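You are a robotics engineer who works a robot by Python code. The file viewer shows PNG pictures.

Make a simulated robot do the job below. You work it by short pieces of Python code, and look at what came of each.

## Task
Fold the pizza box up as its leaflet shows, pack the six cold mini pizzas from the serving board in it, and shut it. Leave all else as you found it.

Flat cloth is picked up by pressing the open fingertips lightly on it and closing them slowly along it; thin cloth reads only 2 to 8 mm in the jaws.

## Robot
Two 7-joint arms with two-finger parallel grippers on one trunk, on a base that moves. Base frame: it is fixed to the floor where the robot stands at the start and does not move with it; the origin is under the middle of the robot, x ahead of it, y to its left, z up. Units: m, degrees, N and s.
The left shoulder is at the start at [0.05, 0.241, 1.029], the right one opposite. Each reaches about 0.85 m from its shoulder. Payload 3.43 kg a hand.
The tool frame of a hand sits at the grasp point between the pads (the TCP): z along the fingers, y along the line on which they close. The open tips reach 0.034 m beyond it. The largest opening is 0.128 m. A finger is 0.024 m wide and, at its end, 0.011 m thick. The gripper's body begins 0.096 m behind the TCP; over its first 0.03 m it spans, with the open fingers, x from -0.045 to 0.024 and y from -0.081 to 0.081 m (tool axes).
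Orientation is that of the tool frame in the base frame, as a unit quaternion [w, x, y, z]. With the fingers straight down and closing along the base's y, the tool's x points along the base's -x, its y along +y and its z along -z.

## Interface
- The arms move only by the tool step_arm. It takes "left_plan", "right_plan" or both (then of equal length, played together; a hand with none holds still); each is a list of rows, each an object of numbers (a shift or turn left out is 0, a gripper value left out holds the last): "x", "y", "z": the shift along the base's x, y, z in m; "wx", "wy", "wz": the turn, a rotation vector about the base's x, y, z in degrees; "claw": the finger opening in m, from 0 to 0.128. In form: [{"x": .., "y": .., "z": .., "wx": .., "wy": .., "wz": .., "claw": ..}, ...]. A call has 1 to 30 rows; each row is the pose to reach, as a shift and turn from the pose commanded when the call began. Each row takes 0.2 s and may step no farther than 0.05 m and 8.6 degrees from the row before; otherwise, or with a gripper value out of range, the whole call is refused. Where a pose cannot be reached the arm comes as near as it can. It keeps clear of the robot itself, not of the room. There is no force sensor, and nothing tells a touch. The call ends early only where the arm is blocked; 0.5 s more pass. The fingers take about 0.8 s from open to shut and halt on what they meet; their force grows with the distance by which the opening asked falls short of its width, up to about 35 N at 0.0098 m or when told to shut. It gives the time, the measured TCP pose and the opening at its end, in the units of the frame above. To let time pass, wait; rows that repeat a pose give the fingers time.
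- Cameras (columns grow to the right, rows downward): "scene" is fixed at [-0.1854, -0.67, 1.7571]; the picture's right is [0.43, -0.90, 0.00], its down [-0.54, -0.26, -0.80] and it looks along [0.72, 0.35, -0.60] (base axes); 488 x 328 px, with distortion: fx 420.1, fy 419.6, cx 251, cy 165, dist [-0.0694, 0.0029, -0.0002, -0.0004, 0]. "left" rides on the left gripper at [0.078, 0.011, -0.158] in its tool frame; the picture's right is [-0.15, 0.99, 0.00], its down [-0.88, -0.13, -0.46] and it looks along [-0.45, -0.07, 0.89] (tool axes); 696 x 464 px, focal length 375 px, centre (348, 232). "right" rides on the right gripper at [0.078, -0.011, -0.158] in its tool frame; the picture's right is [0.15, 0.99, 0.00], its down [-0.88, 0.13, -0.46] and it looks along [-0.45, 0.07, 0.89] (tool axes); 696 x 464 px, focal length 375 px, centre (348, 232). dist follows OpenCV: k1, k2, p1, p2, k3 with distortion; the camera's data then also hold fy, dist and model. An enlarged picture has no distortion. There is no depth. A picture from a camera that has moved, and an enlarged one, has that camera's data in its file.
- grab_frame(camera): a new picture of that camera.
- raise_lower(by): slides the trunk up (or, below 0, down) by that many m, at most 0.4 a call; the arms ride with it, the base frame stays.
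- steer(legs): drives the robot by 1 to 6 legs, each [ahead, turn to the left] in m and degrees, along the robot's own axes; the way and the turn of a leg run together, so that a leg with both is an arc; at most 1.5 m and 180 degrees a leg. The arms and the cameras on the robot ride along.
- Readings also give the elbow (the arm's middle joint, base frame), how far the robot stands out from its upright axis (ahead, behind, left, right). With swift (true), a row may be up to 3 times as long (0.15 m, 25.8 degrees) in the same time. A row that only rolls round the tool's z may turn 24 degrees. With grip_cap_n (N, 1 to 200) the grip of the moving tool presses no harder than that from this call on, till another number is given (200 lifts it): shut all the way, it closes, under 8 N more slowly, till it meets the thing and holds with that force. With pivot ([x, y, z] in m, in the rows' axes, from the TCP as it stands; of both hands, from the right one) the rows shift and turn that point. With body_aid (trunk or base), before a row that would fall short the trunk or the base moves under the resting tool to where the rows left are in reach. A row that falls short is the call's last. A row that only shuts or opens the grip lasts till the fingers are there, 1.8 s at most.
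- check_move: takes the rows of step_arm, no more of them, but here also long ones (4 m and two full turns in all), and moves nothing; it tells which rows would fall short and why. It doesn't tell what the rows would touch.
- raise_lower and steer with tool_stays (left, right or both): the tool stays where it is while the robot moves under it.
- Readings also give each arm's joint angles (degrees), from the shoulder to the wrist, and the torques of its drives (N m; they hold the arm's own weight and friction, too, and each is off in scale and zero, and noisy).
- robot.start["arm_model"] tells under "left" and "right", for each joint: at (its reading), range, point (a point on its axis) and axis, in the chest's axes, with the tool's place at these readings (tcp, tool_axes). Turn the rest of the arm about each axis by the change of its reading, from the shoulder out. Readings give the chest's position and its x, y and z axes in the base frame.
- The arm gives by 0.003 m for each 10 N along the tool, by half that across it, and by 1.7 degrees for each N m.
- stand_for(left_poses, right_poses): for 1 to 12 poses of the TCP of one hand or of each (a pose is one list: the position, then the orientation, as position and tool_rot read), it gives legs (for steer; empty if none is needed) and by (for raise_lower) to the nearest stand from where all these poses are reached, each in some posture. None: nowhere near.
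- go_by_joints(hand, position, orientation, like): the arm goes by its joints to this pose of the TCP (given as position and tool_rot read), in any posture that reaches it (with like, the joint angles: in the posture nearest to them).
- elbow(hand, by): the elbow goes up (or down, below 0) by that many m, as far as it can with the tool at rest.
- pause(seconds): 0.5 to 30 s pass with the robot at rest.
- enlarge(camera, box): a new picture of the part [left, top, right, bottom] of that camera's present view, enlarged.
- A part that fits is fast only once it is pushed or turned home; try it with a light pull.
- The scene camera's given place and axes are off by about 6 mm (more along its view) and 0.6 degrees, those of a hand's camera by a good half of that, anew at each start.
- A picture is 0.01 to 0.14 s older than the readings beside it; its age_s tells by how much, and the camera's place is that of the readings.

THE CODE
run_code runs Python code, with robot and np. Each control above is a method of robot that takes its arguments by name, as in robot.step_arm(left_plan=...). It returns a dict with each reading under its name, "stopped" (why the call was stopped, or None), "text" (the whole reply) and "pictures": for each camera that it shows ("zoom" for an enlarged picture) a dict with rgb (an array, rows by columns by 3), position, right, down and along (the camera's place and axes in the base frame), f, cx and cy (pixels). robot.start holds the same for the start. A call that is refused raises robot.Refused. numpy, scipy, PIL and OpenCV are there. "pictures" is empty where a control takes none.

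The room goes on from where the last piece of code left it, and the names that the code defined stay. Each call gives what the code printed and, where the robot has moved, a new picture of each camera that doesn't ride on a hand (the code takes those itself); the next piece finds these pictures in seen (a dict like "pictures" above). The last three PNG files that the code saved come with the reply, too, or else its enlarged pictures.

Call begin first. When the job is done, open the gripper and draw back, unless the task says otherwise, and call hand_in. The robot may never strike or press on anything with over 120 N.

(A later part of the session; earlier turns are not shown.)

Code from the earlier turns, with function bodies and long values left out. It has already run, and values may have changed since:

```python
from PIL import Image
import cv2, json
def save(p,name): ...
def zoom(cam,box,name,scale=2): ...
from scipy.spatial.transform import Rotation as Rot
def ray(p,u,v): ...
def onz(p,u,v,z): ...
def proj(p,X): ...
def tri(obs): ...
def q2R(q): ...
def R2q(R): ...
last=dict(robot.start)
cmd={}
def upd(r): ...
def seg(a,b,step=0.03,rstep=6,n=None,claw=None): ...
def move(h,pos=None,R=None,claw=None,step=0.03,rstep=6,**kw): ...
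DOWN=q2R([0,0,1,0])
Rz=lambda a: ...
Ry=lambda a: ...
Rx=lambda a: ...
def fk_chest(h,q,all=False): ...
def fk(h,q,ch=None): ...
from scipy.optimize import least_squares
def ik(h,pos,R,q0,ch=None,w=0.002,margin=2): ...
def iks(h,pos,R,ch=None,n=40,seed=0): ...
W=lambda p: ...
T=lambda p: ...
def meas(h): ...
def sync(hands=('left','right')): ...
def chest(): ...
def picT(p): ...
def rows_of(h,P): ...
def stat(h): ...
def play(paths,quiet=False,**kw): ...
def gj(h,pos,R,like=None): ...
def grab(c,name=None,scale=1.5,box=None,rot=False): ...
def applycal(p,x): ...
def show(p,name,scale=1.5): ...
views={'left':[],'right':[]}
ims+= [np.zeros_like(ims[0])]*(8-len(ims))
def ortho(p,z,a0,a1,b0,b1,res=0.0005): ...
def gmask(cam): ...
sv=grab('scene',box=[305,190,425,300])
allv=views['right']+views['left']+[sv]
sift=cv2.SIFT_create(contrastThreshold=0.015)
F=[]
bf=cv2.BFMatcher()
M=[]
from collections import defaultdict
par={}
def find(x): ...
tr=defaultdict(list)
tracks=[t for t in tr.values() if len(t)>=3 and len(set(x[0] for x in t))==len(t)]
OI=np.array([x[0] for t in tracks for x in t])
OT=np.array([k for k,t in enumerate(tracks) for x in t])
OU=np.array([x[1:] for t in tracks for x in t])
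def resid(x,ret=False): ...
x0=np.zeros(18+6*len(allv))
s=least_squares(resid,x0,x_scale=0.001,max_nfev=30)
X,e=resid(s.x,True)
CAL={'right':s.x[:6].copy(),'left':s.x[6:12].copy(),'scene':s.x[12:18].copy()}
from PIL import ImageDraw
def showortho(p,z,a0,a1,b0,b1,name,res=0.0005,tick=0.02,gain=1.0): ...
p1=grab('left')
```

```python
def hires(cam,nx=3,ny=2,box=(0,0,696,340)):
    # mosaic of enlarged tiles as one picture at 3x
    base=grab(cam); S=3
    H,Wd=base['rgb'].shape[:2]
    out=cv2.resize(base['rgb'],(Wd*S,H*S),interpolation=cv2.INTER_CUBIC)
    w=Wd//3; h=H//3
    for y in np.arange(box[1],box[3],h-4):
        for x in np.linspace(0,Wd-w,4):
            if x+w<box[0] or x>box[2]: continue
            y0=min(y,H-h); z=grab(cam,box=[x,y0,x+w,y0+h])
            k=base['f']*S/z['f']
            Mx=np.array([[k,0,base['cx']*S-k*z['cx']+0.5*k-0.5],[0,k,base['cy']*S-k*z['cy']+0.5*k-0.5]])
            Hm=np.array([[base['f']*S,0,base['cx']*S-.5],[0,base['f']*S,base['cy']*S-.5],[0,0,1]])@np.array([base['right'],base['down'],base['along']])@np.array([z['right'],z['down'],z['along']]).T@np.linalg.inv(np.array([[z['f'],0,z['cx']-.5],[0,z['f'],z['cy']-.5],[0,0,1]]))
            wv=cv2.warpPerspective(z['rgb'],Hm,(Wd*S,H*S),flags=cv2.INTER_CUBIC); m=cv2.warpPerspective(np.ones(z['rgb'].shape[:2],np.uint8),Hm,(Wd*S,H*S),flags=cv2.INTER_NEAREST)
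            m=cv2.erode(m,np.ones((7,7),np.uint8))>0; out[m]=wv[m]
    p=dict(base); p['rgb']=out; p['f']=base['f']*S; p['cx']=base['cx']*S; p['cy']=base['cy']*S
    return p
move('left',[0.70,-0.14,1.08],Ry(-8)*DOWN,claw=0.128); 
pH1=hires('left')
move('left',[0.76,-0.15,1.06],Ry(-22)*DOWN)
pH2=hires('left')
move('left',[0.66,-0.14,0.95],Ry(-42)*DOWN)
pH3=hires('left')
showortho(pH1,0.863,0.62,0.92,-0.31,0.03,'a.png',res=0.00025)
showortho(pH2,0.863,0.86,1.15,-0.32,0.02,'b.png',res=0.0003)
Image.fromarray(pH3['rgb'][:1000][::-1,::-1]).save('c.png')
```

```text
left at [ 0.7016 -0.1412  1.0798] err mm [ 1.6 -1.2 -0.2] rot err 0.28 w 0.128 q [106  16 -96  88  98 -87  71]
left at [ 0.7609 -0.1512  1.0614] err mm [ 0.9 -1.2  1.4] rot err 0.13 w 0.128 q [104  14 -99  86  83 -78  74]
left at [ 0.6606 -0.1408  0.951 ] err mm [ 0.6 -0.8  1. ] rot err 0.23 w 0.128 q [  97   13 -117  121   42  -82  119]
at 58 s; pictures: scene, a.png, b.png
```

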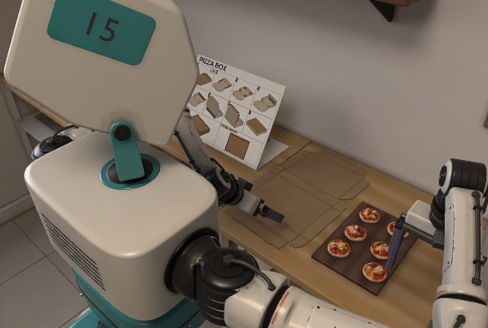

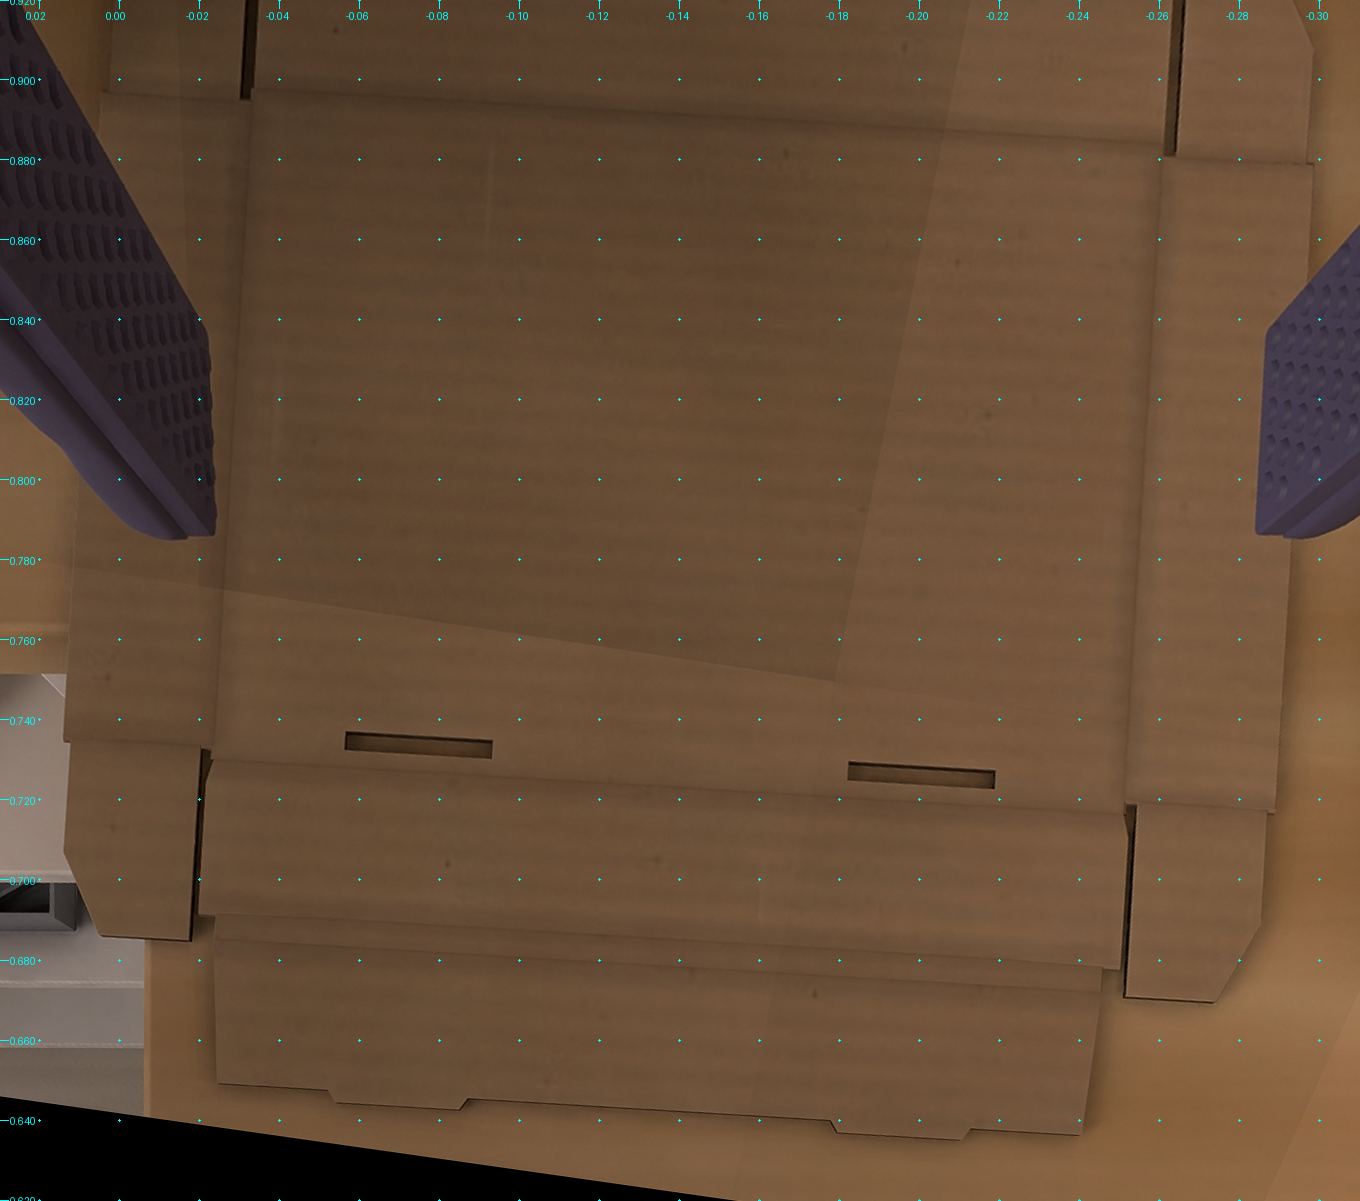

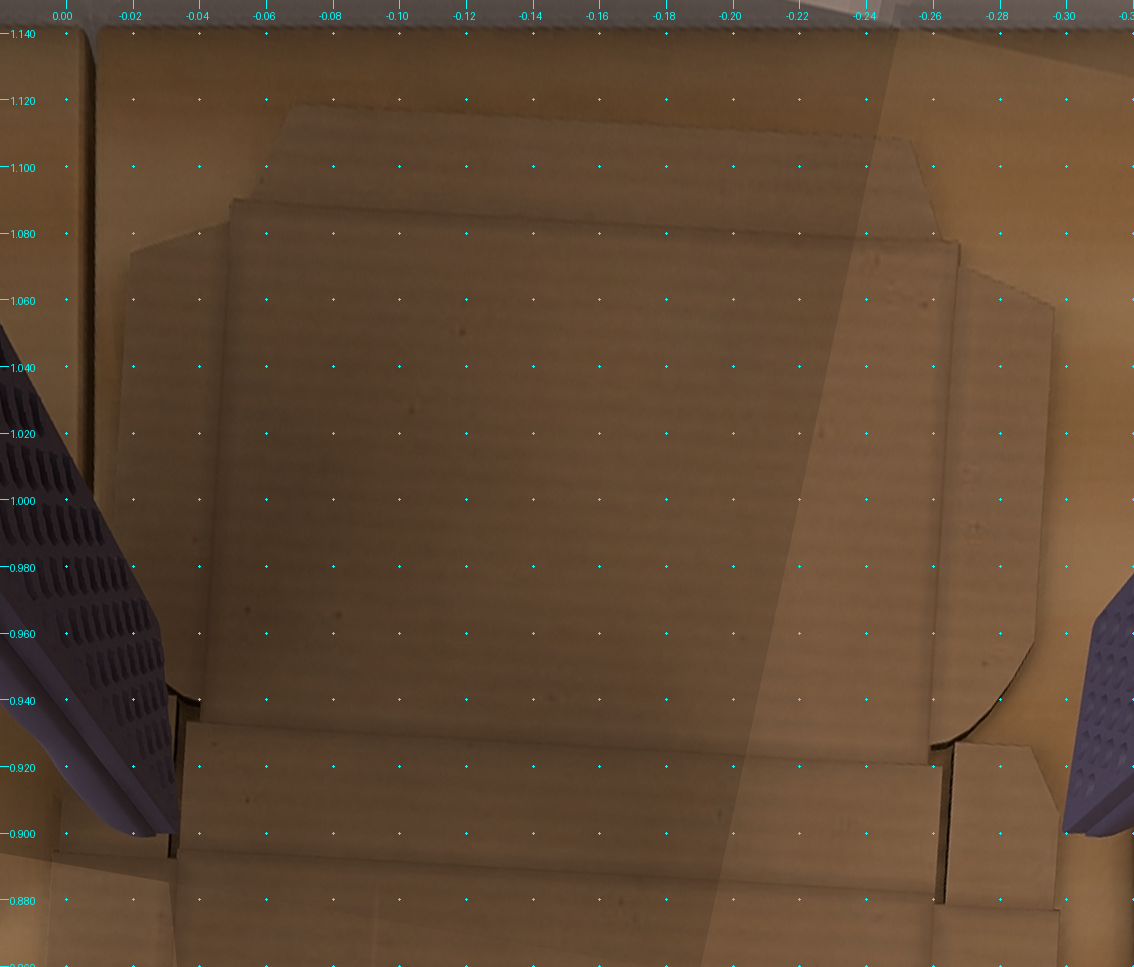

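View /workdir/runs/start0/c.png

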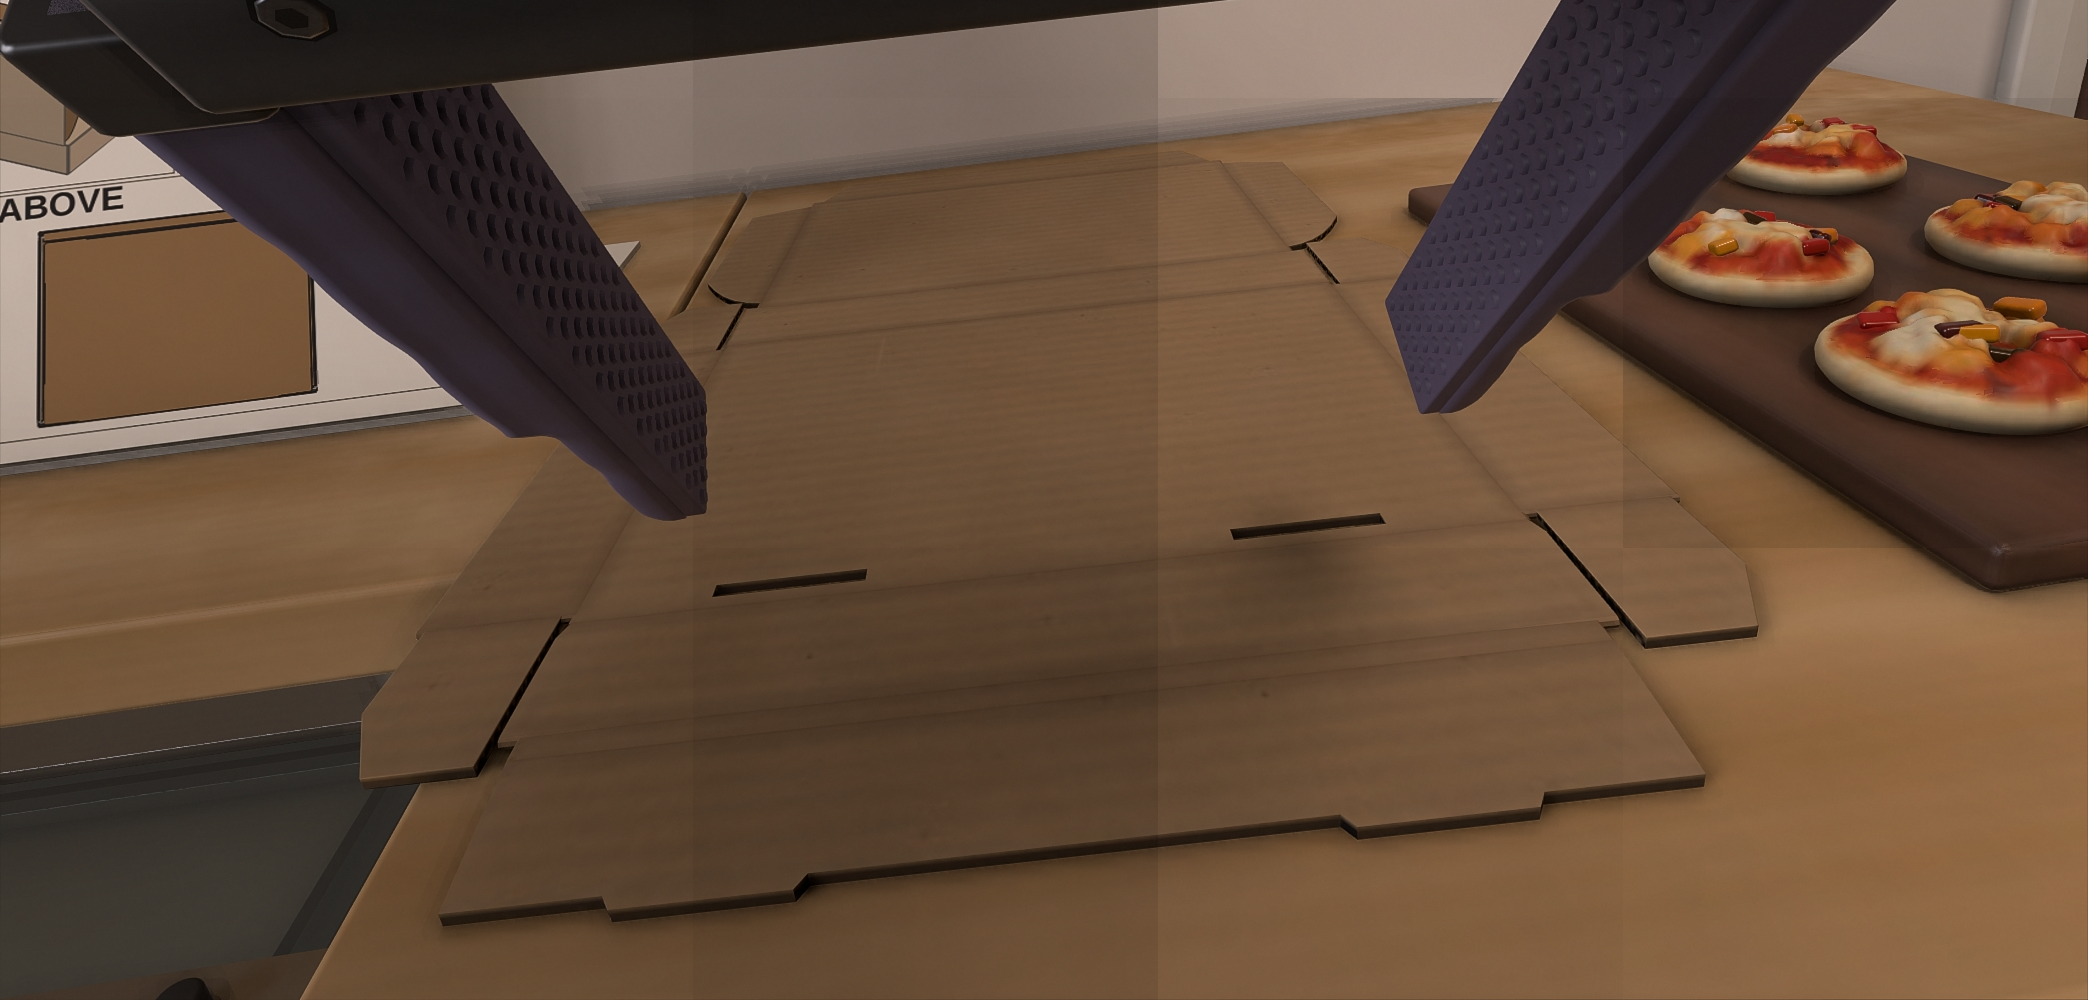

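```python
def o2p(p,z,a1,b1,res,x,y): return proj(p,[a1-y*res,b1-x*res,z])[0]
P={'rollL':((440,915),(218,1083)),'rollR':((1703,773),(1080,1135)),'tabFRi':((1645,637),(1124,997)),'tabFRo':((1757,626),(1214,1002)),'slotL':((713,597),(345,749)),'slotR':((1386,522),(994,789)),'tabFLi':((476,767),(191,940)),'tabFLo':((360,779),(102,935)),'sideR':((1679,499),(1275,812)),'sideL':((417,637),(64,741)),'frontR':((1618,625),(1120,970)),'rearR':((1338,283),(1176,155)),'rearL':((718,350),(241,99))}
for k,(a,b) in P.items():
    X,e=tri([(pH3,2088-a[0],1000-a[1]),(pH1,*o2p(pH1,0.863,0.92,0.03,0.00025,*b))]); print(k,X,np.round(e,4))
for k,(top,bot) in {'rollL':((440,915),(441,926)),'rollR':((1703,773),(1703,785))}.items():
    X=onz(pH3,2088-top[0],1000-top[1],0.863); 
    for t in [0.002,0.003]: print(k,t,[2088,1000]-proj(pH3,X-[0,0,t]))
```

```text
rollL [ 0.6493 -0.0246  0.8629] [0.0001 0.0001]
rollR [ 0.6364 -0.2399  0.8627] [0.0002 0.0002]
tabFRi [ 0.6708 -0.2511  0.8627] [0. 0.]
tabFRo [ 0.6697 -0.2739  0.8621] [0. 0.]
slotL [ 0.733  -0.0563  0.8624] [0.0001 0.0001]
slotR [ 0.7229 -0.2187  0.8627] [0. 0.]
tabFLi [ 0.6851 -0.0178  0.8627] [0.0001 0.0001]
tabFLo [0.6861 0.0045 0.8633] [0.0001 0.0001]
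sideR [ 0.7179 -0.2897  0.8604] [0.0002 0.0002]
sideL [0.7353 0.0143 0.8617] [0.0002 0.0002]
frontR [ 0.6782 -0.2506  0.8602] [0.0004 0.0004]
rearR [ 0.8827 -0.2644  0.8611] [0.0003 0.0003]
rearL [ 0.8964 -0.0304  0.8617] [0.0005 0.0005]
rollL 0.002 [[443.4714 923.6157]]
rollL 0.003 [[445.1852 927.9225]]
rollR 0.002 [[1701.6178  781.9835]]
rollR 0.003 [[1700.9705  786.5238]]
at 58 s; pictures: none, as the robot has not moved
```

```python
ZT=0.860; ZB=0.8626
move('left',[0.70,-0.14,1.0],Ry(-15)*DOWN)
move('left',[0.765,-0.14,0.93],Rz(-3.3)*DOWN,claw=0.11)
def tq(h): return np.array(last[h+'_joint torques'])
for z in [0.905,0.901,0.899,0.898,0.897,0.896,0.895,0.894]:
    move('left',[0.765,-0.14,z],step=0.008,quiet=True)
    p,R=meas('left'); print(z,np.round((p-cmd['left'][0])*1000,1),tq('left'),last['chest position'][2])
p=grab('left','a.png')
```

```text
left at [ 0.7003 -0.1399  1.001 ] err mm [0.3 0.1 1. ] rot err 0.52 w 0.128 q [ 102   17 -104   97   86  -76   80]
left at [ 0.7647 -0.1393  0.929 ] err mm [-0.3  0.7 -1. ] rot err 0.28 w 0.1101 q [  89    5 -103   58   96  -79   49]
0.905 [ 0.3 -1.1 -1.9] [16.57 -1.19  4.81 -1.   -0.18 -0.06 -0.03] 1.2311
0.901 [0.  0.3 0.1] [16.11 -1.51  4.94 -1.82 -0.18 -0.19 -0.01] 1.2311
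0.899 [ 0.6 -0.2 -0.8] [16.01 -1.5   4.63 -1.69 -0.17 -0.15 -0.08] 1.2311
0.898 [0.5 0.2 0.2] [16.09 -1.47  4.76 -1.79 -0.2  -0.07  0.  ] 1.2311
0.897 [0.3 0.1 1.9] [16.17 -1.46  4.58 -1.58 -0.16 -0.15 -0.04] 1.2311
0.896 [0.3 0.1 2.9] [15.88 -1.4   4.77 -1.43 -0.17 -0.21  0.  ] 1.2311
0.895 [0.3 0.5 3.6] [14.67 -1.17  4.05 -1.81 -0.35 -0.4  -0.01] 1.2311
0.894 [0.3 0.5 4.6] [14.11 -1.69  4.28 -2.15 -0.32  0.01 -0.01] 1.2311
at 65 s; pictures: scene, a.png
```

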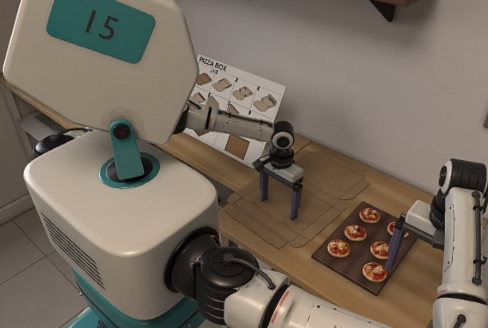

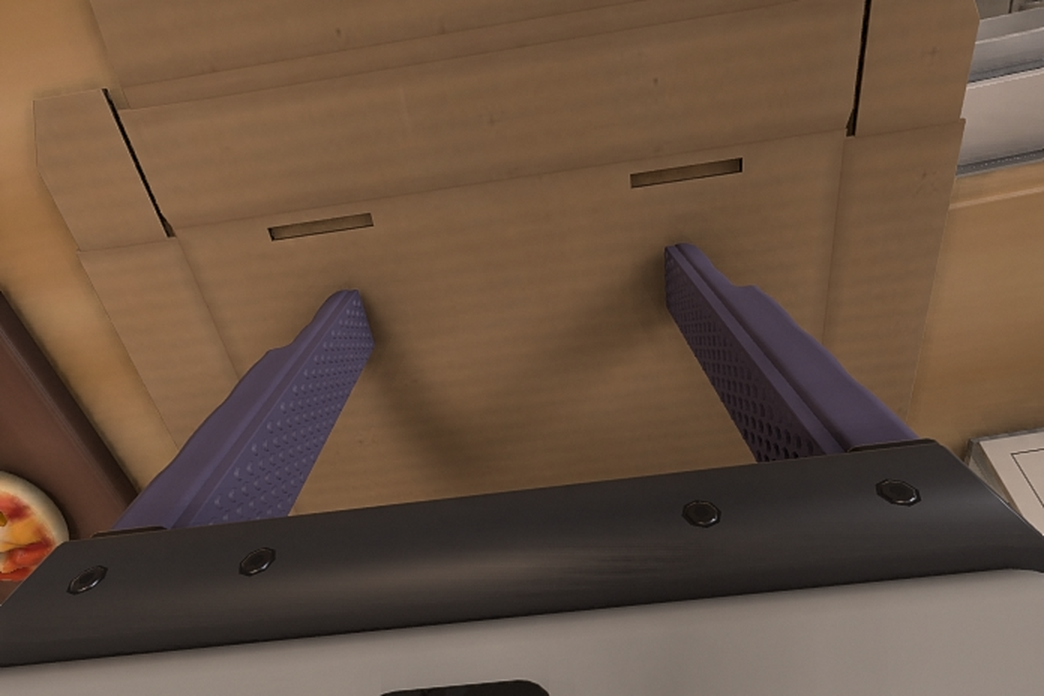

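```python
ZC=0.8987
move('left',[0.765,-0.14,0.895],quiet=True)
move('left',[0.665,-0.13,0.895],DOWN,step=0.008,rstep=1)
move('left',[0.665,-0.13,0.93],step=0.01)
move('left',[0.68,-0.13,1.02])
p=grab('left'); showortho(p,ZB,0.50,0.90,-0.34,0.06,'a.png',res=0.0005)
```

```text
left at [ 0.6645 -0.1303  0.8971] err mm [-0.5 -0.3  2.1] rot err 0.31 w 0.1098 q [  90   16 -107   90   90  -73   73]
left at [ 0.665  -0.1291  0.9313] err mm [-0.   0.9  1.3] rot err 0.33 w 0.1098 q [  93   17 -105   91   92  -76   73]
left at [ 0.6795 -0.1305  1.0218] err mm [-0.5 -0.5  1.8] rot err 0.33 w 0.1098 q [102  17 -99  88 101 -85  69]
at 71 s; pictures: scene, a.png
```

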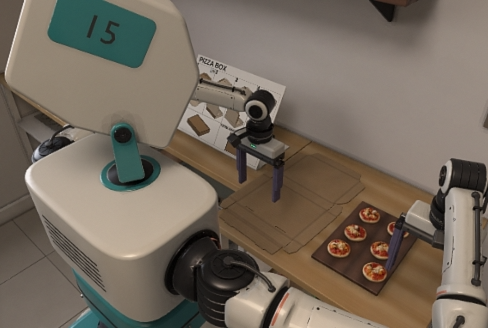

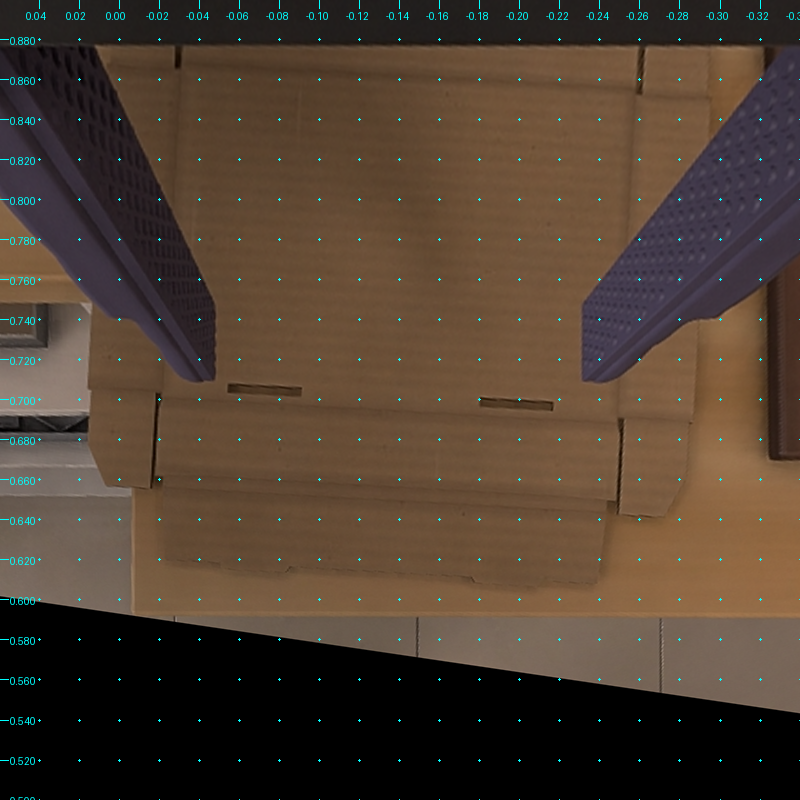

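```python
move('left',[0.76,-0.137,0.93],Rz(-3.3)*DOWN)
move('left',[0.76,-0.137,0.903],step=0.01); t0=tq('left')
move('left',[0.76,-0.137,0.891],step=0.004); print(tq('left')-t0)
pa=grab('left')
move('left',[0.73,-0.135,0.891],Rz(-2)*DOWN,step=0.004); print(tq('left')-t0)
pb=grab('left')
Image.fromarray(np.hstack([pa['rgb'],pb['rgb']])).save('a.png')
```

```text
left at [ 0.7593 -0.1367  0.9308] err mm [-0.7  0.3  0.8] rot err 0.0 w 0.1098 q [  90    7 -103   62   96  -79   50]
left at [ 0.7597 -0.1369  0.9045] err mm [-0.3  0.1  1.5] rot err 0.16 w 0.1098 q [  87    6 -104   60   95  -77   50]
left at [ 0.7601 -0.1395  0.8973] err mm [ 0.1 -2.5  6.3] rot err 0.16 w 0.1097 q [  86    6 -104   59   94  -76   50]
[-3.96  0.59 -1.99 -1.13 -0.33  0.3  -0.12]
left at [ 0.7349 -0.1355  0.8968] err mm [ 4.9 -0.5  5.8] rot err 0.48 w 0.1097 q [  88   10 -106   69   94  -74   57]
[-5.46 -0.3  -2.04  0.91  0.67 -0.57 -0.07]
at 76 s; pictures: scene, a.png
```

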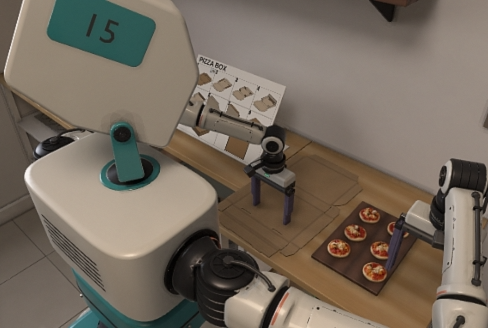

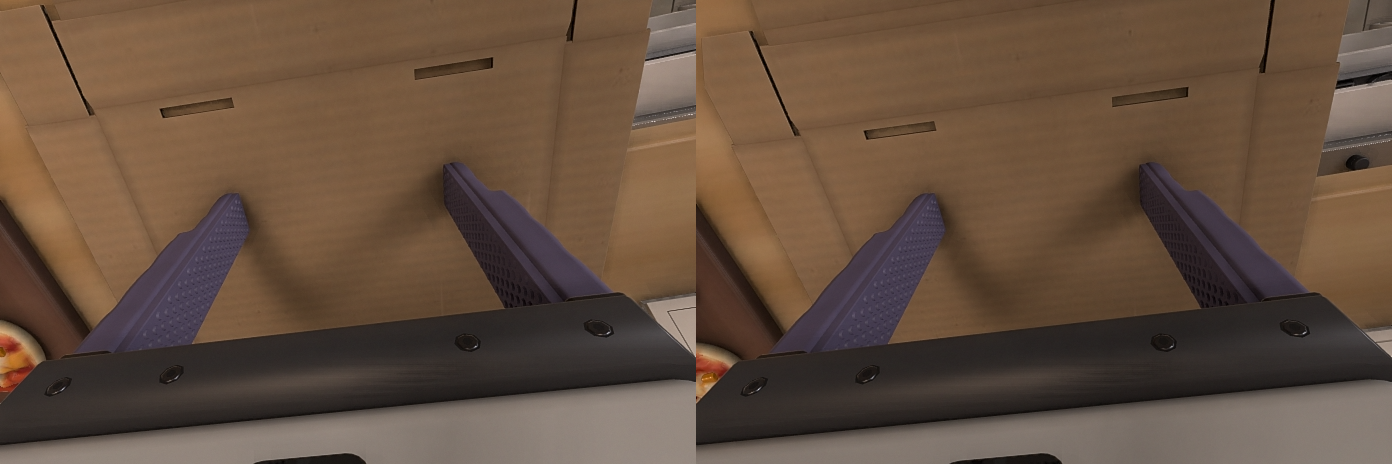

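```python
move('left',[0.733,-0.135,0.93],step=0.01)
def oH1(x,y): return np.array([0.92-y*0.00025,0.03-x*0.00025])
def oH2(x,y): return np.array([1.15-y*0.0003,0.02-x*0.0003])
o=(oH1(213,759)+oH1(1126,812))/2; d=oH1(213,759)-oH1(1126,812); ey=d/np.linalg.norm(d); ex=np.array([ey[1],-ey[0]])
B=lambda p:np.round(1000*np.array([(p-o)@ex,(p-o)@ey]),1)
print(o,np.degrees(np.arctan2(ex[1],ex[0])))
for k,v in {'FL':(213,759),'FR':(1126,812),'BL':(253,89),'BR':(1164,143),'sideR_f':(1275,812),'sideR_b':(1313,164),'sideL_f':(64,741),'sideL_b':(102,92),'tabFR_root_in':(1137,804),'tabFR_root_out':(1267,811),'tabFR_in':(1124,997),'tabFR_out':(1214,1002),'tabFR_ch':(1260,925),'tabFL_root_in':(201,748),'tabFL_in':(191,940),'tabFL_out':(102,935),'tabFL_ch':(64,851),'tabBR_root':(1176,155),'tabBL_root':(241,99),'fwR':(1120,970),'fwL':(199,914),'stripR0':(1102,969),'stripR1':(1100,992),'stripL1':(214,939),'inR':(1080,1135),'inL':(218,1083),'t1':(328,1090),'t2':(335,1102),'t3':(460,1110),'t4':(468,1099),'sl1':(345,732),'sl2':(345,749),'sl3':(492,758),'sl4':(848,762),'sl5':(994,789)}.items(): print(k,B(oH1(*v)),end='; ')
print()
for k,v in {'BL':(177,849),'BR':(936,893),'rwL':(187,722),'rwR':(942,765),'lidL0':(201,722),'lidR0':(929,763),'lidL1':(231,199),'lidR1':(960,242),'flapR0':(930,746),'flapR1':(1033,642),'flapR2':(1054,308),'flapR3':(960,265),'ff0':(942,240),'ff1':(909,140),'ff2':(292,104),'tabBR':(955,743),'tabBR2':(1030,746),'tabBR3':(1059,812)}.items(): print(k,B(oH2(*v)),end='; ')
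move('left',[0.68,-0.13,1.02],DOWN)
p=grab('left'); showortho(p,ZB,0.56,0.90,-0.34,0.06,'a.png',res=0.0005)
```

```text
left at [ 0.7322 -0.1358  0.9306] err mm [-0.8 -0.8  0.6] rot err 0.34 w 0.1098 q [  91   10 -103   71   96  -78   57]
[ 0.7236 -0.1374] -3.322313416859066
FL [  0.  114.3]; FR [  -0.  -114.3]; BL [167.8 114. ]; BR [ 167.5 -114.1]; sideR_f [   2.2 -151.5]; sideR_b [ 164.4 -151.6]; sideL_f [  2.3 151.8]; sideL_b [164.9 151.7]; tabFR_root_in [   2.2 -116.9]; tabFR_root_out [   2.3 -149.5]; tabFR_in [ -46.2 -116.5]; tabFR_out [ -46.1 -139. ]; tabFR_ch [ -26.3 -149.4]; tabFL_root_in [  2.6 117.5]; tabFL_in [-45.5 117.2]; tabFL_out [-45.5 139.5]; tabFL_ch [-25.1 150.2]; tabBR_root [ 164.7 -117.3]; tabBL_root [165.1 116.9]; fwR [ -39.5 -115.1]; fwL [-38.9 115.6]; stripR0 [ -39.5 -110.6]; stripR1 [ -45.3 -110.4]; stripL1 [-44.9 111.5]; inR [ -81.3 -107.5]; inL [-80.8 108.4]; t1 [-80.9  80.8]; t2 [-83.8  78.9]; t3 [-84.   47.6]; t4 [-81.2  45.7]; sl1 [ 8.7 81.8]; sl2 [ 4.4 81.5]; sl3 [ 4.3 44.7]; sl4 [  8.5 -44.2]; sl5 [  3.8 -81. ]; 
BL [165.3 114. ]; BR [ 165.4 -114. ]; rwL [203.6 113.3]; rwR [ 203.8 -113.6]; lidL0 [203.8 109.1]; lidR0 [ 204.2 -109.7]; lidL1 [361.  109.2]; lidR1 [ 360.8 -109.9]; flapR0 [ 209.3 -109.7]; flapR1 [ 242.2 -138.7]; flapR2 [ 342.6 -139.2]; flapR3 [ 353.9 -110.3]; ff0 [ 361.  -104.5]; ff1 [390.4 -92.9]; ff2 [390.5  92.6]; tabBR [ 210.6 -117.1]; tabBR2 [ 211.  -139.6]; tabBR3 [ 191.8 -149.5]; left at [ 0.6804 -0.131   1.0188] err mm [ 0.4 -1.  -1.2] rot err 0.21 w 0.1098 q [ 101   17 -100   88  101  -84   69]
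at 79 s; pictures: scene, a.png
```

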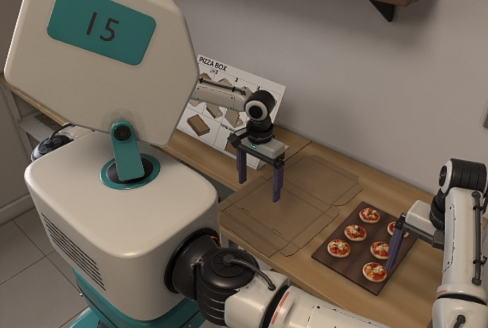

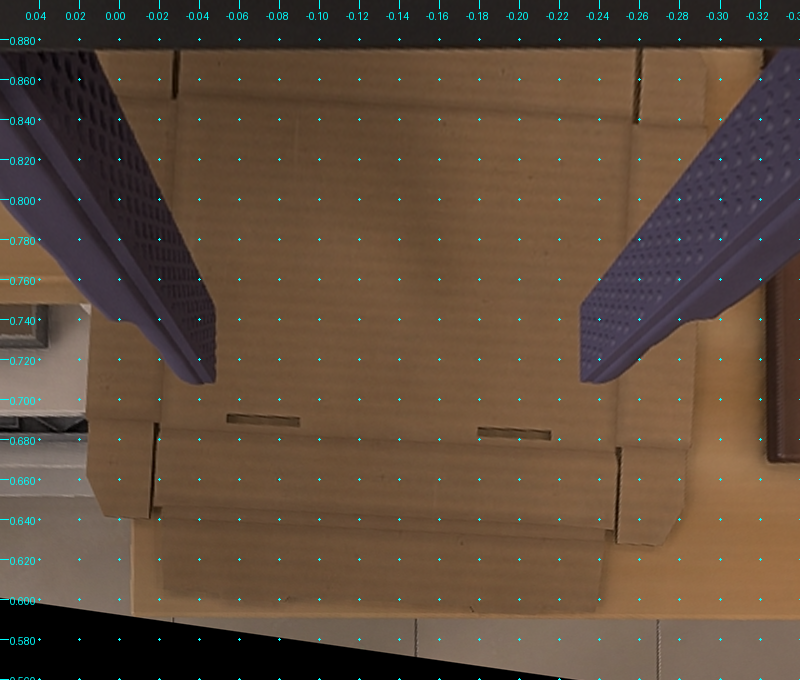

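```python
def tcp_for(pt,R,off): return np.array(pt,float)-R.apply(off)
R=Rz(-3.1)*Ry(-25)*DOWN; off=[0.012,0,0.0355]
move('left',tcp_for([0.689,-0.135,ZB+0.02],R,off),R,claw=0.113)
move('left',tcp_for([0.689,-0.135,ZB+0.004],R,off),R,step=0.005)
pa=grab('left',box=[150,60,550,300])
move('left',tcp_for([0.689,-0.135,ZB-0.003],R,off),R,step=0.003)
pb=grab('left',box=[150,60,550,300])
R=Rz(-2)*Ry(-25)*DOWN
move('left',tcp_for([0.664,-0.134,ZB-0.003],R,off),R,step=0.004)
pc=grab('left',box=[150,60,550,300])
Image.fromarray(np.vstack([pa['rgb'][:330],pb['rgb'][:330],pc['rgb'][:330]])).save('a.png')
```

```text
left at [ 0.6866 -0.1362  0.9199] err mm [ 1.7 -1.5  0.1] rot err 0.29 w 0.1129 q [  96   18 -114  108   62  -67   96]
left at [ 0.6852 -0.1345  0.9053] err mm [0.3 0.2 1.5] rot err 0.29 w 0.1129 q [  94   18 -115  107   60  -67   96]
left at [ 0.6853 -0.1353  0.8985] err mm [ 0.4 -0.6  1.7] rot err 0.36 w 0.1129 q [  94   17 -115  106   59  -66   97]
left at [ 0.6602 -0.135   0.8977] err mm [ 0.4 -1.2  0.9] rot err 0.4 w 0.1129 q [  93   17 -115  111   57  -70  102]
at 84 s; pictures: scene, a.png
```

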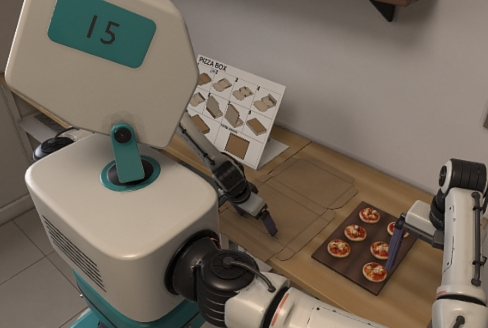

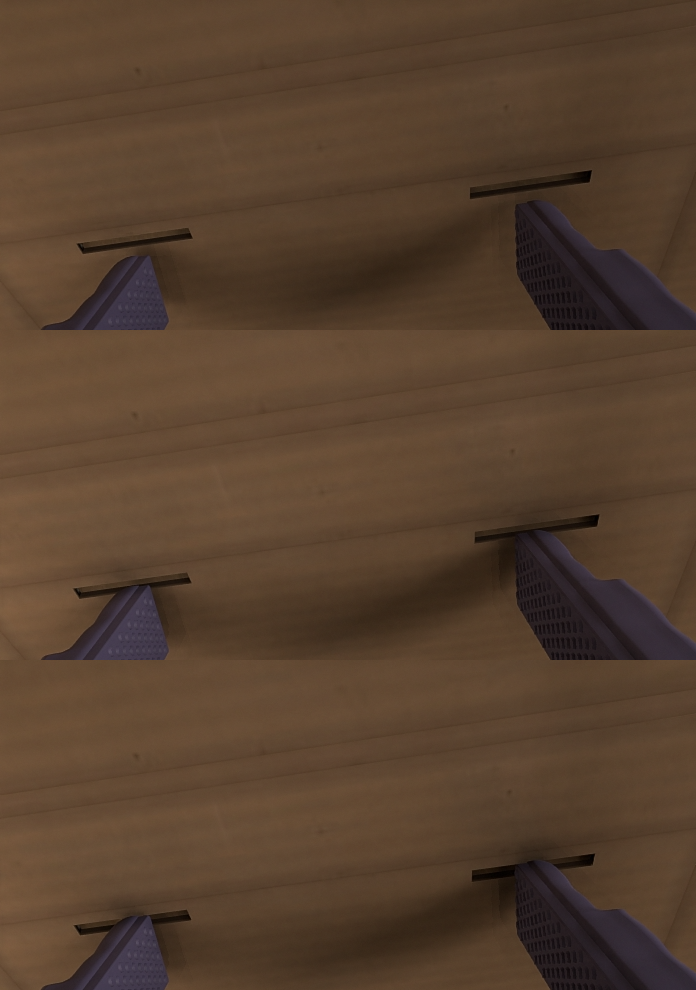

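```python
R=Ry(-25)*DOWN
move('left',tcp_for([0.61,-0.13,ZB-0.003],R,off),R,step=0.006)
move('left',tcp_for([0.563,-0.13,ZB-0.0022],R,off),R,step=0.006)
pc=grab('left')
move('left',tcp_for([0.563,-0.13,ZB+0.02],R,off),R,step=0.005)
move('left',[0.60,-0.13,1.03],Ry(-5)*DOWN,claw=0.128)
p=grab('left'); showortho(p,ZB,0.45,0.85,-0.34,0.06,'a.png',res=0.0005)
```

```text
left at [ 0.6051 -0.1299  0.8974] err mm [-0.7  0.1  0.6] rot err 0.38 w 0.1129 q [  93   16 -116  121   54  -76  113]
left at [ 0.5606 -0.1313  0.8989] err mm [ 1.7 -1.3  1.3] rot err 0.38 w 0.1129 q [  92   14 -116  128   52  -81  122]
left at [ 0.5588 -0.1316  0.9194] err mm [-0.1 -1.6 -0.4] rot err 0.35 w 0.1129 q [  94   15 -114  130   56  -82  121]
left at [ 0.6004 -0.1321  1.0301] err mm [ 0.4 -2.1  0.1] rot err 0.4 w 0.1279 q [103  22 -96 111  96 -84  88]
at 91 s; pictures: scene, a.png
```

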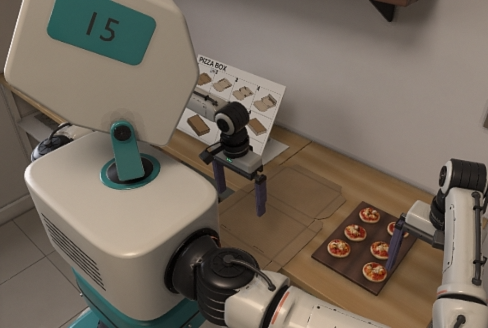

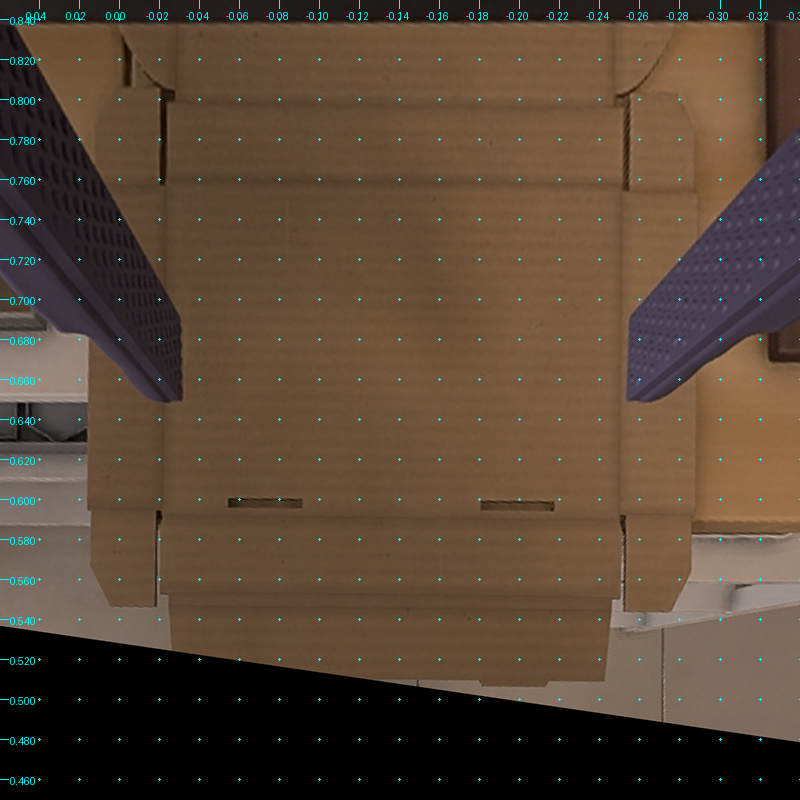

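```python
HW=114.2; DD=167.6; ZM=ZB-0.00125
def mir(P): return [(x,-y) for x,y in P]
PAN={ # name:(parent,hinge point,axis (positive folds up),polygon)
'base':(None,None,None,[(0,HW),(0,-HW),(DD,-HW),(DD,HW)]),
'slotL':('base',None,None,[(4.2,44.5),(8.6,44.5),(8.6,81.4),(4.2,81.4)]),
'slotR':('base',None,None,mir([(4.2,44.5),(8.6,44.5),(8.6,81.4),(4.2,81.4)])),
'sL':('base',(0,HW),(1,0),[(2.4,HW),(2.4,151.7),(164.9,151.7),(164.9,HW)]),
'sR':('base',(0,-HW),(-1,0),mir([(2.4,HW),(2.4,151.7),(164.9,151.7),(164.9,HW)])),
'tFL':('sL',(2.4,0),(0,1),[(2.4,117),(-45.8,117),(-45.8,139.3),(-25.7,149.7),(2.4,149.7)]),
'tFR':('sR',(2.4,0),(0,1),mir([(2.4,117),(-45.8,117),(-45.8,139.3),(-25.7,149.7),(2.4,149.7)])),
'tBL':('sL',(164.9,0),(0,-1),[(164.9,117),(213.1,117),(213.1,139.3),(193,149.7),(164.9,149.7)]),
'tBR':('sR',(164.9,0),(0,-1),mir([(164.9,117),(213.1,117),(213.1,139.3),(193,149.7),(164.9,149.7)])),
'f1':('base',(0,0),(0,1),[(0,113.5),(-5,115.3),(-39.2,115.3),(-39.2,-115.3),(-5,-115.3),(0,-113.5)]),
'f2':('f1',(-39.2,0),(0,1),[(-39.2,111),(-45.1,111),(-45.1,-111),(-39.2,-111)]),
'f3':('f2',(-45.1,0),(0,1),[(-45.1,111),(-81,108),(-81,80.8),(-84,78.9),(-84,47.6),(-81,45.7),(-81,-45.7),(-84,-47.6),(-84,-78.9),(-81,-80.8),(-81,-108),(-45.1,-111)]),
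'rw':('base',(DD,0),(0,-1),[(DD,114),(206,113.5),(206,-113.5),(DD,-114)]),
'lid':('rw',(206,0),(0,-1),[(206,109.5),(363.2,109.5),(363.2,-109.5),(206,-109.5)]),
'lL':('lid',(0,109.5),(1,0),[(211.5,109.5),(213,117),(219,125),(230,133),(244.5,139),(345,139),(356.2,109.5)]),
'lR':('lid',(0,-109.5),(-1,0),mir([(211.5,109.5),(213,117),(219,125),(230,133),(244.5,139),(345,139),(356.2,109.5)])),
'lF':('lid',(363.2,0),(0,-1),[(363.2,104.5),(392.8,92.8),(392.8,-92.8),(363.2,-104.5)])}
BX={k:0. for k in PAN}; BX.update(a=0.591,b=-0.136,yaw=-0.5,dz=0.,pitch=0.,roll=0.)
def xf(name,S=None):
    S=S or BX; par,hp,ax,_=PAN[name]
    if par is None: return (Rz(S['yaw'])*Ry(S['pitch'])*Rx(S['roll'])).as_matrix(),np.array([S['a'],S['b'],ZM+S['dz']])
    R,t=xf(par,S)
    if hp is None: return R,t
    Ri=Rot.from_rotvec(np.array([*ax,0])*np.radians(S[name])).as_matrix(); h=np.array([*hp,0])/1000
    return R@Ri,R@(h-Ri@h)+t
def bp(name,x,y,z=0,S=None):
    R,t=xf(name,S); return R@np.array([x,y,z])/1000+t
def overlay(p,name=None,scale=1.5,S=None,only=None,zs=(1.25,),rot=False,crop=None):
    im=cv2.resize(p['rgb'],None,fx=scale,fy=scale,interpolation=cv2.INTER_CUBIC)
    ov=im.copy()
    for k,v in PAN.items():
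        if only is not None and k not in only: continue
        for z in zs:
            X=np.array([bp(k,x,y,z,S) for x,y in v[3]])
            if (((X-p['position'])@p['along'])<0.02).any(): continue
            cv2.polylines(ov,[np.round((proj(p,X)*scale-0.5)*16).astype(np.int32)],True,(0,255,255) if z>0 else (0,255,0),1,cv2.LINE_AA,4)
    im=cv2.addWeighted(im,0.4,ov,0.6,0)
    if crop: im=im[int(crop[1]*scale):int(crop[3]*scale),int(crop[0]*scale):int(crop[2]*scale)]
    if rot: im=im[::-1,::-1]
    if name: Image.fromarray(im).save(name)
    return im
def plan(h,poses,q0=None,ch=None):
    q=np.array(last[h+'_joint angles'] if q0 is None else q0,float); cur=cmd[h] if q0 is None else poses[0]
    for P in poses:
        worst=0
        for e in seg(cur,P,0.03,8):
            q,err=ik(h,e[0],e[1],q,ch); worst=max(worst,err)
        cur=P; print(h,np.round(P[0],3),'err %.4f'%worst,np.round(q),'elbow',np.round(fk(h,q,ch)[2][3],2))
    return q
def chk(h,poses,**kw):
    cur=cmd[h]; P=[]
    for e in poses: P+=seg(cur,e,0.1,25); cur=e
    r=robot.check_move(**{h+'_plan':rows_of(h,P)}); print(r['text'])
overlay(p,'a.png')
TIP=0.0355
Rh=Rz(90)*Ry(-15)*DOWN
hold=tcp_for([0.675,-0.125,ZB],Rh,[0.012,0,TIP])
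chk('right',[(np.array([0.65,-0.35,1.08]),Rz(45)*DOWN),(hold+[0,0,0.1],Rh),(hold,Rh)])
Rl=Rx(-45)*DOWN; offl=[0,0.015,TIP]
cb=bp('base',84,HW)
path=[(np.array([0.62,0.08,1.03]),Rl)]+[(tcp_for(cb+[-0.015,u,z],Rl,offl),Rl) for u,z in [(0.04,0.03),(0.022,-0.02),(0.022,0.015),(-0.017,0.02)]]
chk('left',path)
```

```text
every row is in reach
every row is in reach
at 91 s; pictures: scene, a.png
```

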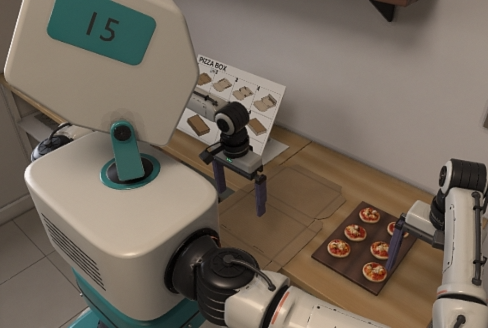

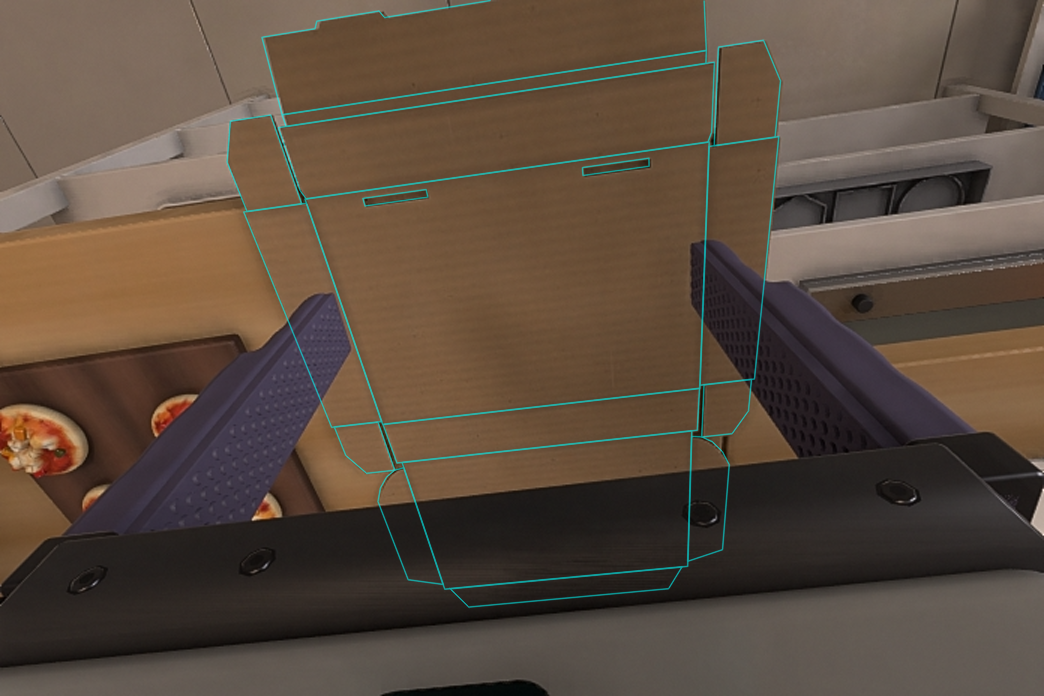

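```python
move('left',*path[0],claw=0.03)
move('right',[0.65,-0.35,1.08],Rz(45)*DOWN,claw=0.08)
move('right',hold+[0,0,0.08],Rh)
move('right',hold+[0,0,0.008],Rh,step=0.02); t0=tq('right')
move('right',hold+[0,0,-0.005],Rh,step=0.003); print(tq('right')-t0)
move('left',path[1][0]+[0,0.01,0],Rl)
pl=grab('left'); pr=grab('right')
overlay(pl,'a.png');overlay(pr,'b.png')
```

```text
left at [0.6193 0.0799 1.0312] err mm [-0.7 -0.1  1.2] rot err 0.24 w 0.0302 q [ 80  77 -84 105 130 -68  18]
right at [ 0.6493 -0.3493  1.0797] err mm [-0.7  0.7 -0.3] rot err 0.31 w 0.0803 q [  94   42  -80  105   97 -102   20]
right at [ 0.6745 -0.1204  0.9772] err mm [-0.5  2.2 -2.8] rot err 0.44 w 0.0803 q [ 80  13 -82  86  84 -81 -18]
right at [ 0.6755 -0.1231  0.9083] err mm [ 0.5 -0.5  0.3] rot err 0.38 w 0.0803 q [ 75  13 -87  84  80 -74 -20]
right at [ 0.6754 -0.1235  0.8979] err mm [ 0.4 -0.9  2.9] rot err 0.38 w 0.0802 q [ 74  12 -87  83  80 -73 -20]
[-2.89 -1.26 -1.86 -1.17  0.04  0.06 -0.05]
left at [0.6608 0.041  0.9282] err mm [-0.2 -0.9  1.1] rot err 0.09 w 0.0302 q [ 69  64 -87  94 126 -58  11]
at 101 s; pictures: scene, a.png, b.png
```

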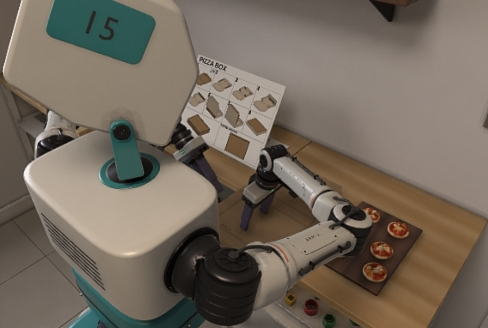

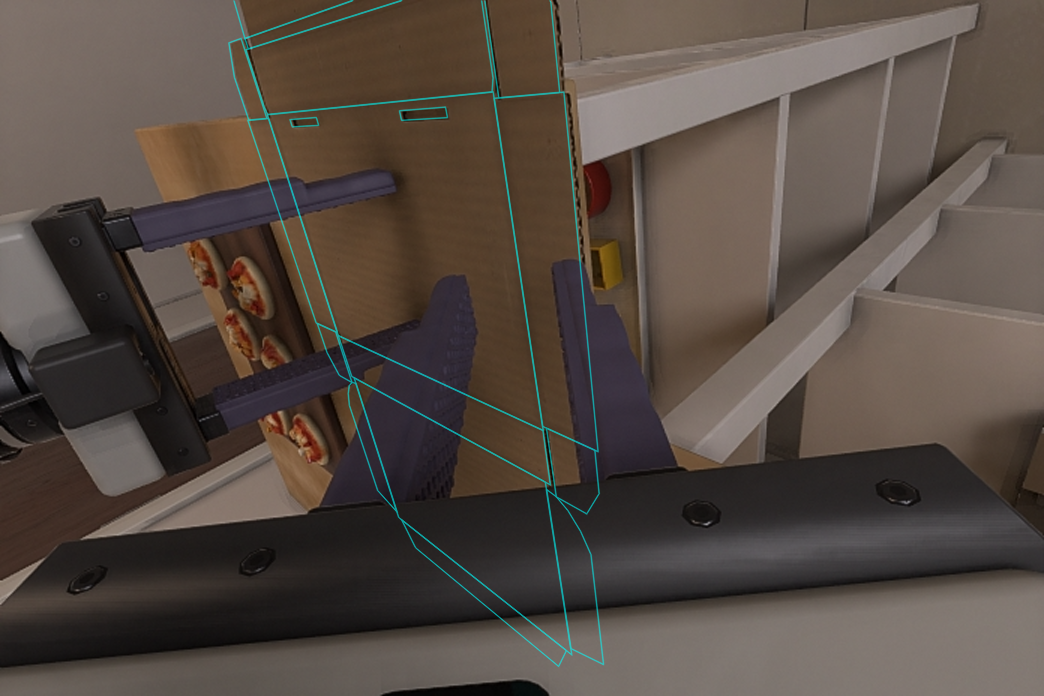

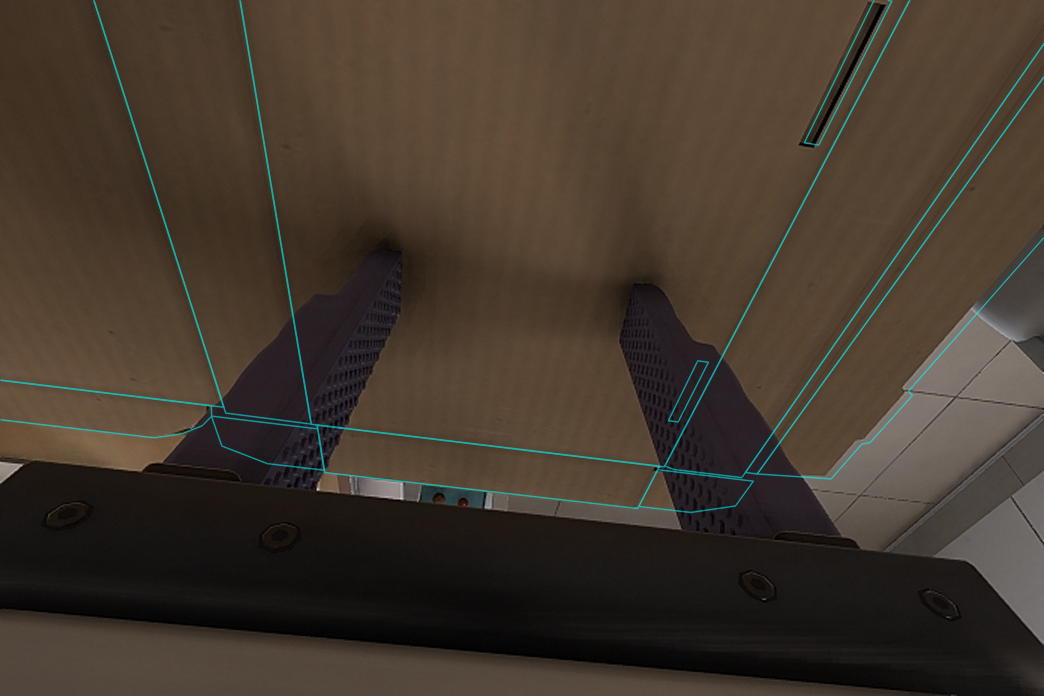

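```python
def L(u,z,da=-0.015): return tcp_for(cb+[da,u,z],Rl,offl)
move('left',L(0.05,0.006),Rl,step=0.015,quiet=True)
move('left',L(0.023,-0.021),Rl,step=0.008)
pa=grab('left'); t0=tq('left')
move('left',L(0.022,0.0),Rl,step=0.004); print(tq('left')-t0)
move('left',L(0.021,0.017),Rl,step=0.004); print(tq('left')-t0)
pl=grab('left'); pr=grab('right')
BX['sL']=41
overlay(pl,'a.png',only=['base','sL','tFL','slotL']);show(pr,'b.png',1)
```

```text
left at [0.6604 0.0135 0.8765] err mm [-0.6 -1.5  0.4] rot err 0.19 w 0.0302 q [ 65  58 -90  90 125 -51   9]
left at [0.6598 0.0126 0.8958] err mm [-1.2 -1.4 -1.3] rot err 0.19 w 0.0306 q [ 67  60 -90  93 124 -52  12]
[ 2.45 -1.18  1.81  1.13  0.76  0.26  0.16]
left at [0.66   0.01   0.9138] err mm [-1.  -3.  -0.3] rot err 0.32 w 0.0308 q [ 69  60 -89  95 123 -53  14]
[ 2.46 -1.25  2.15  0.9   0.79  0.29  0.11]
at 106 s; pictures: scene, a.png, b.png
```

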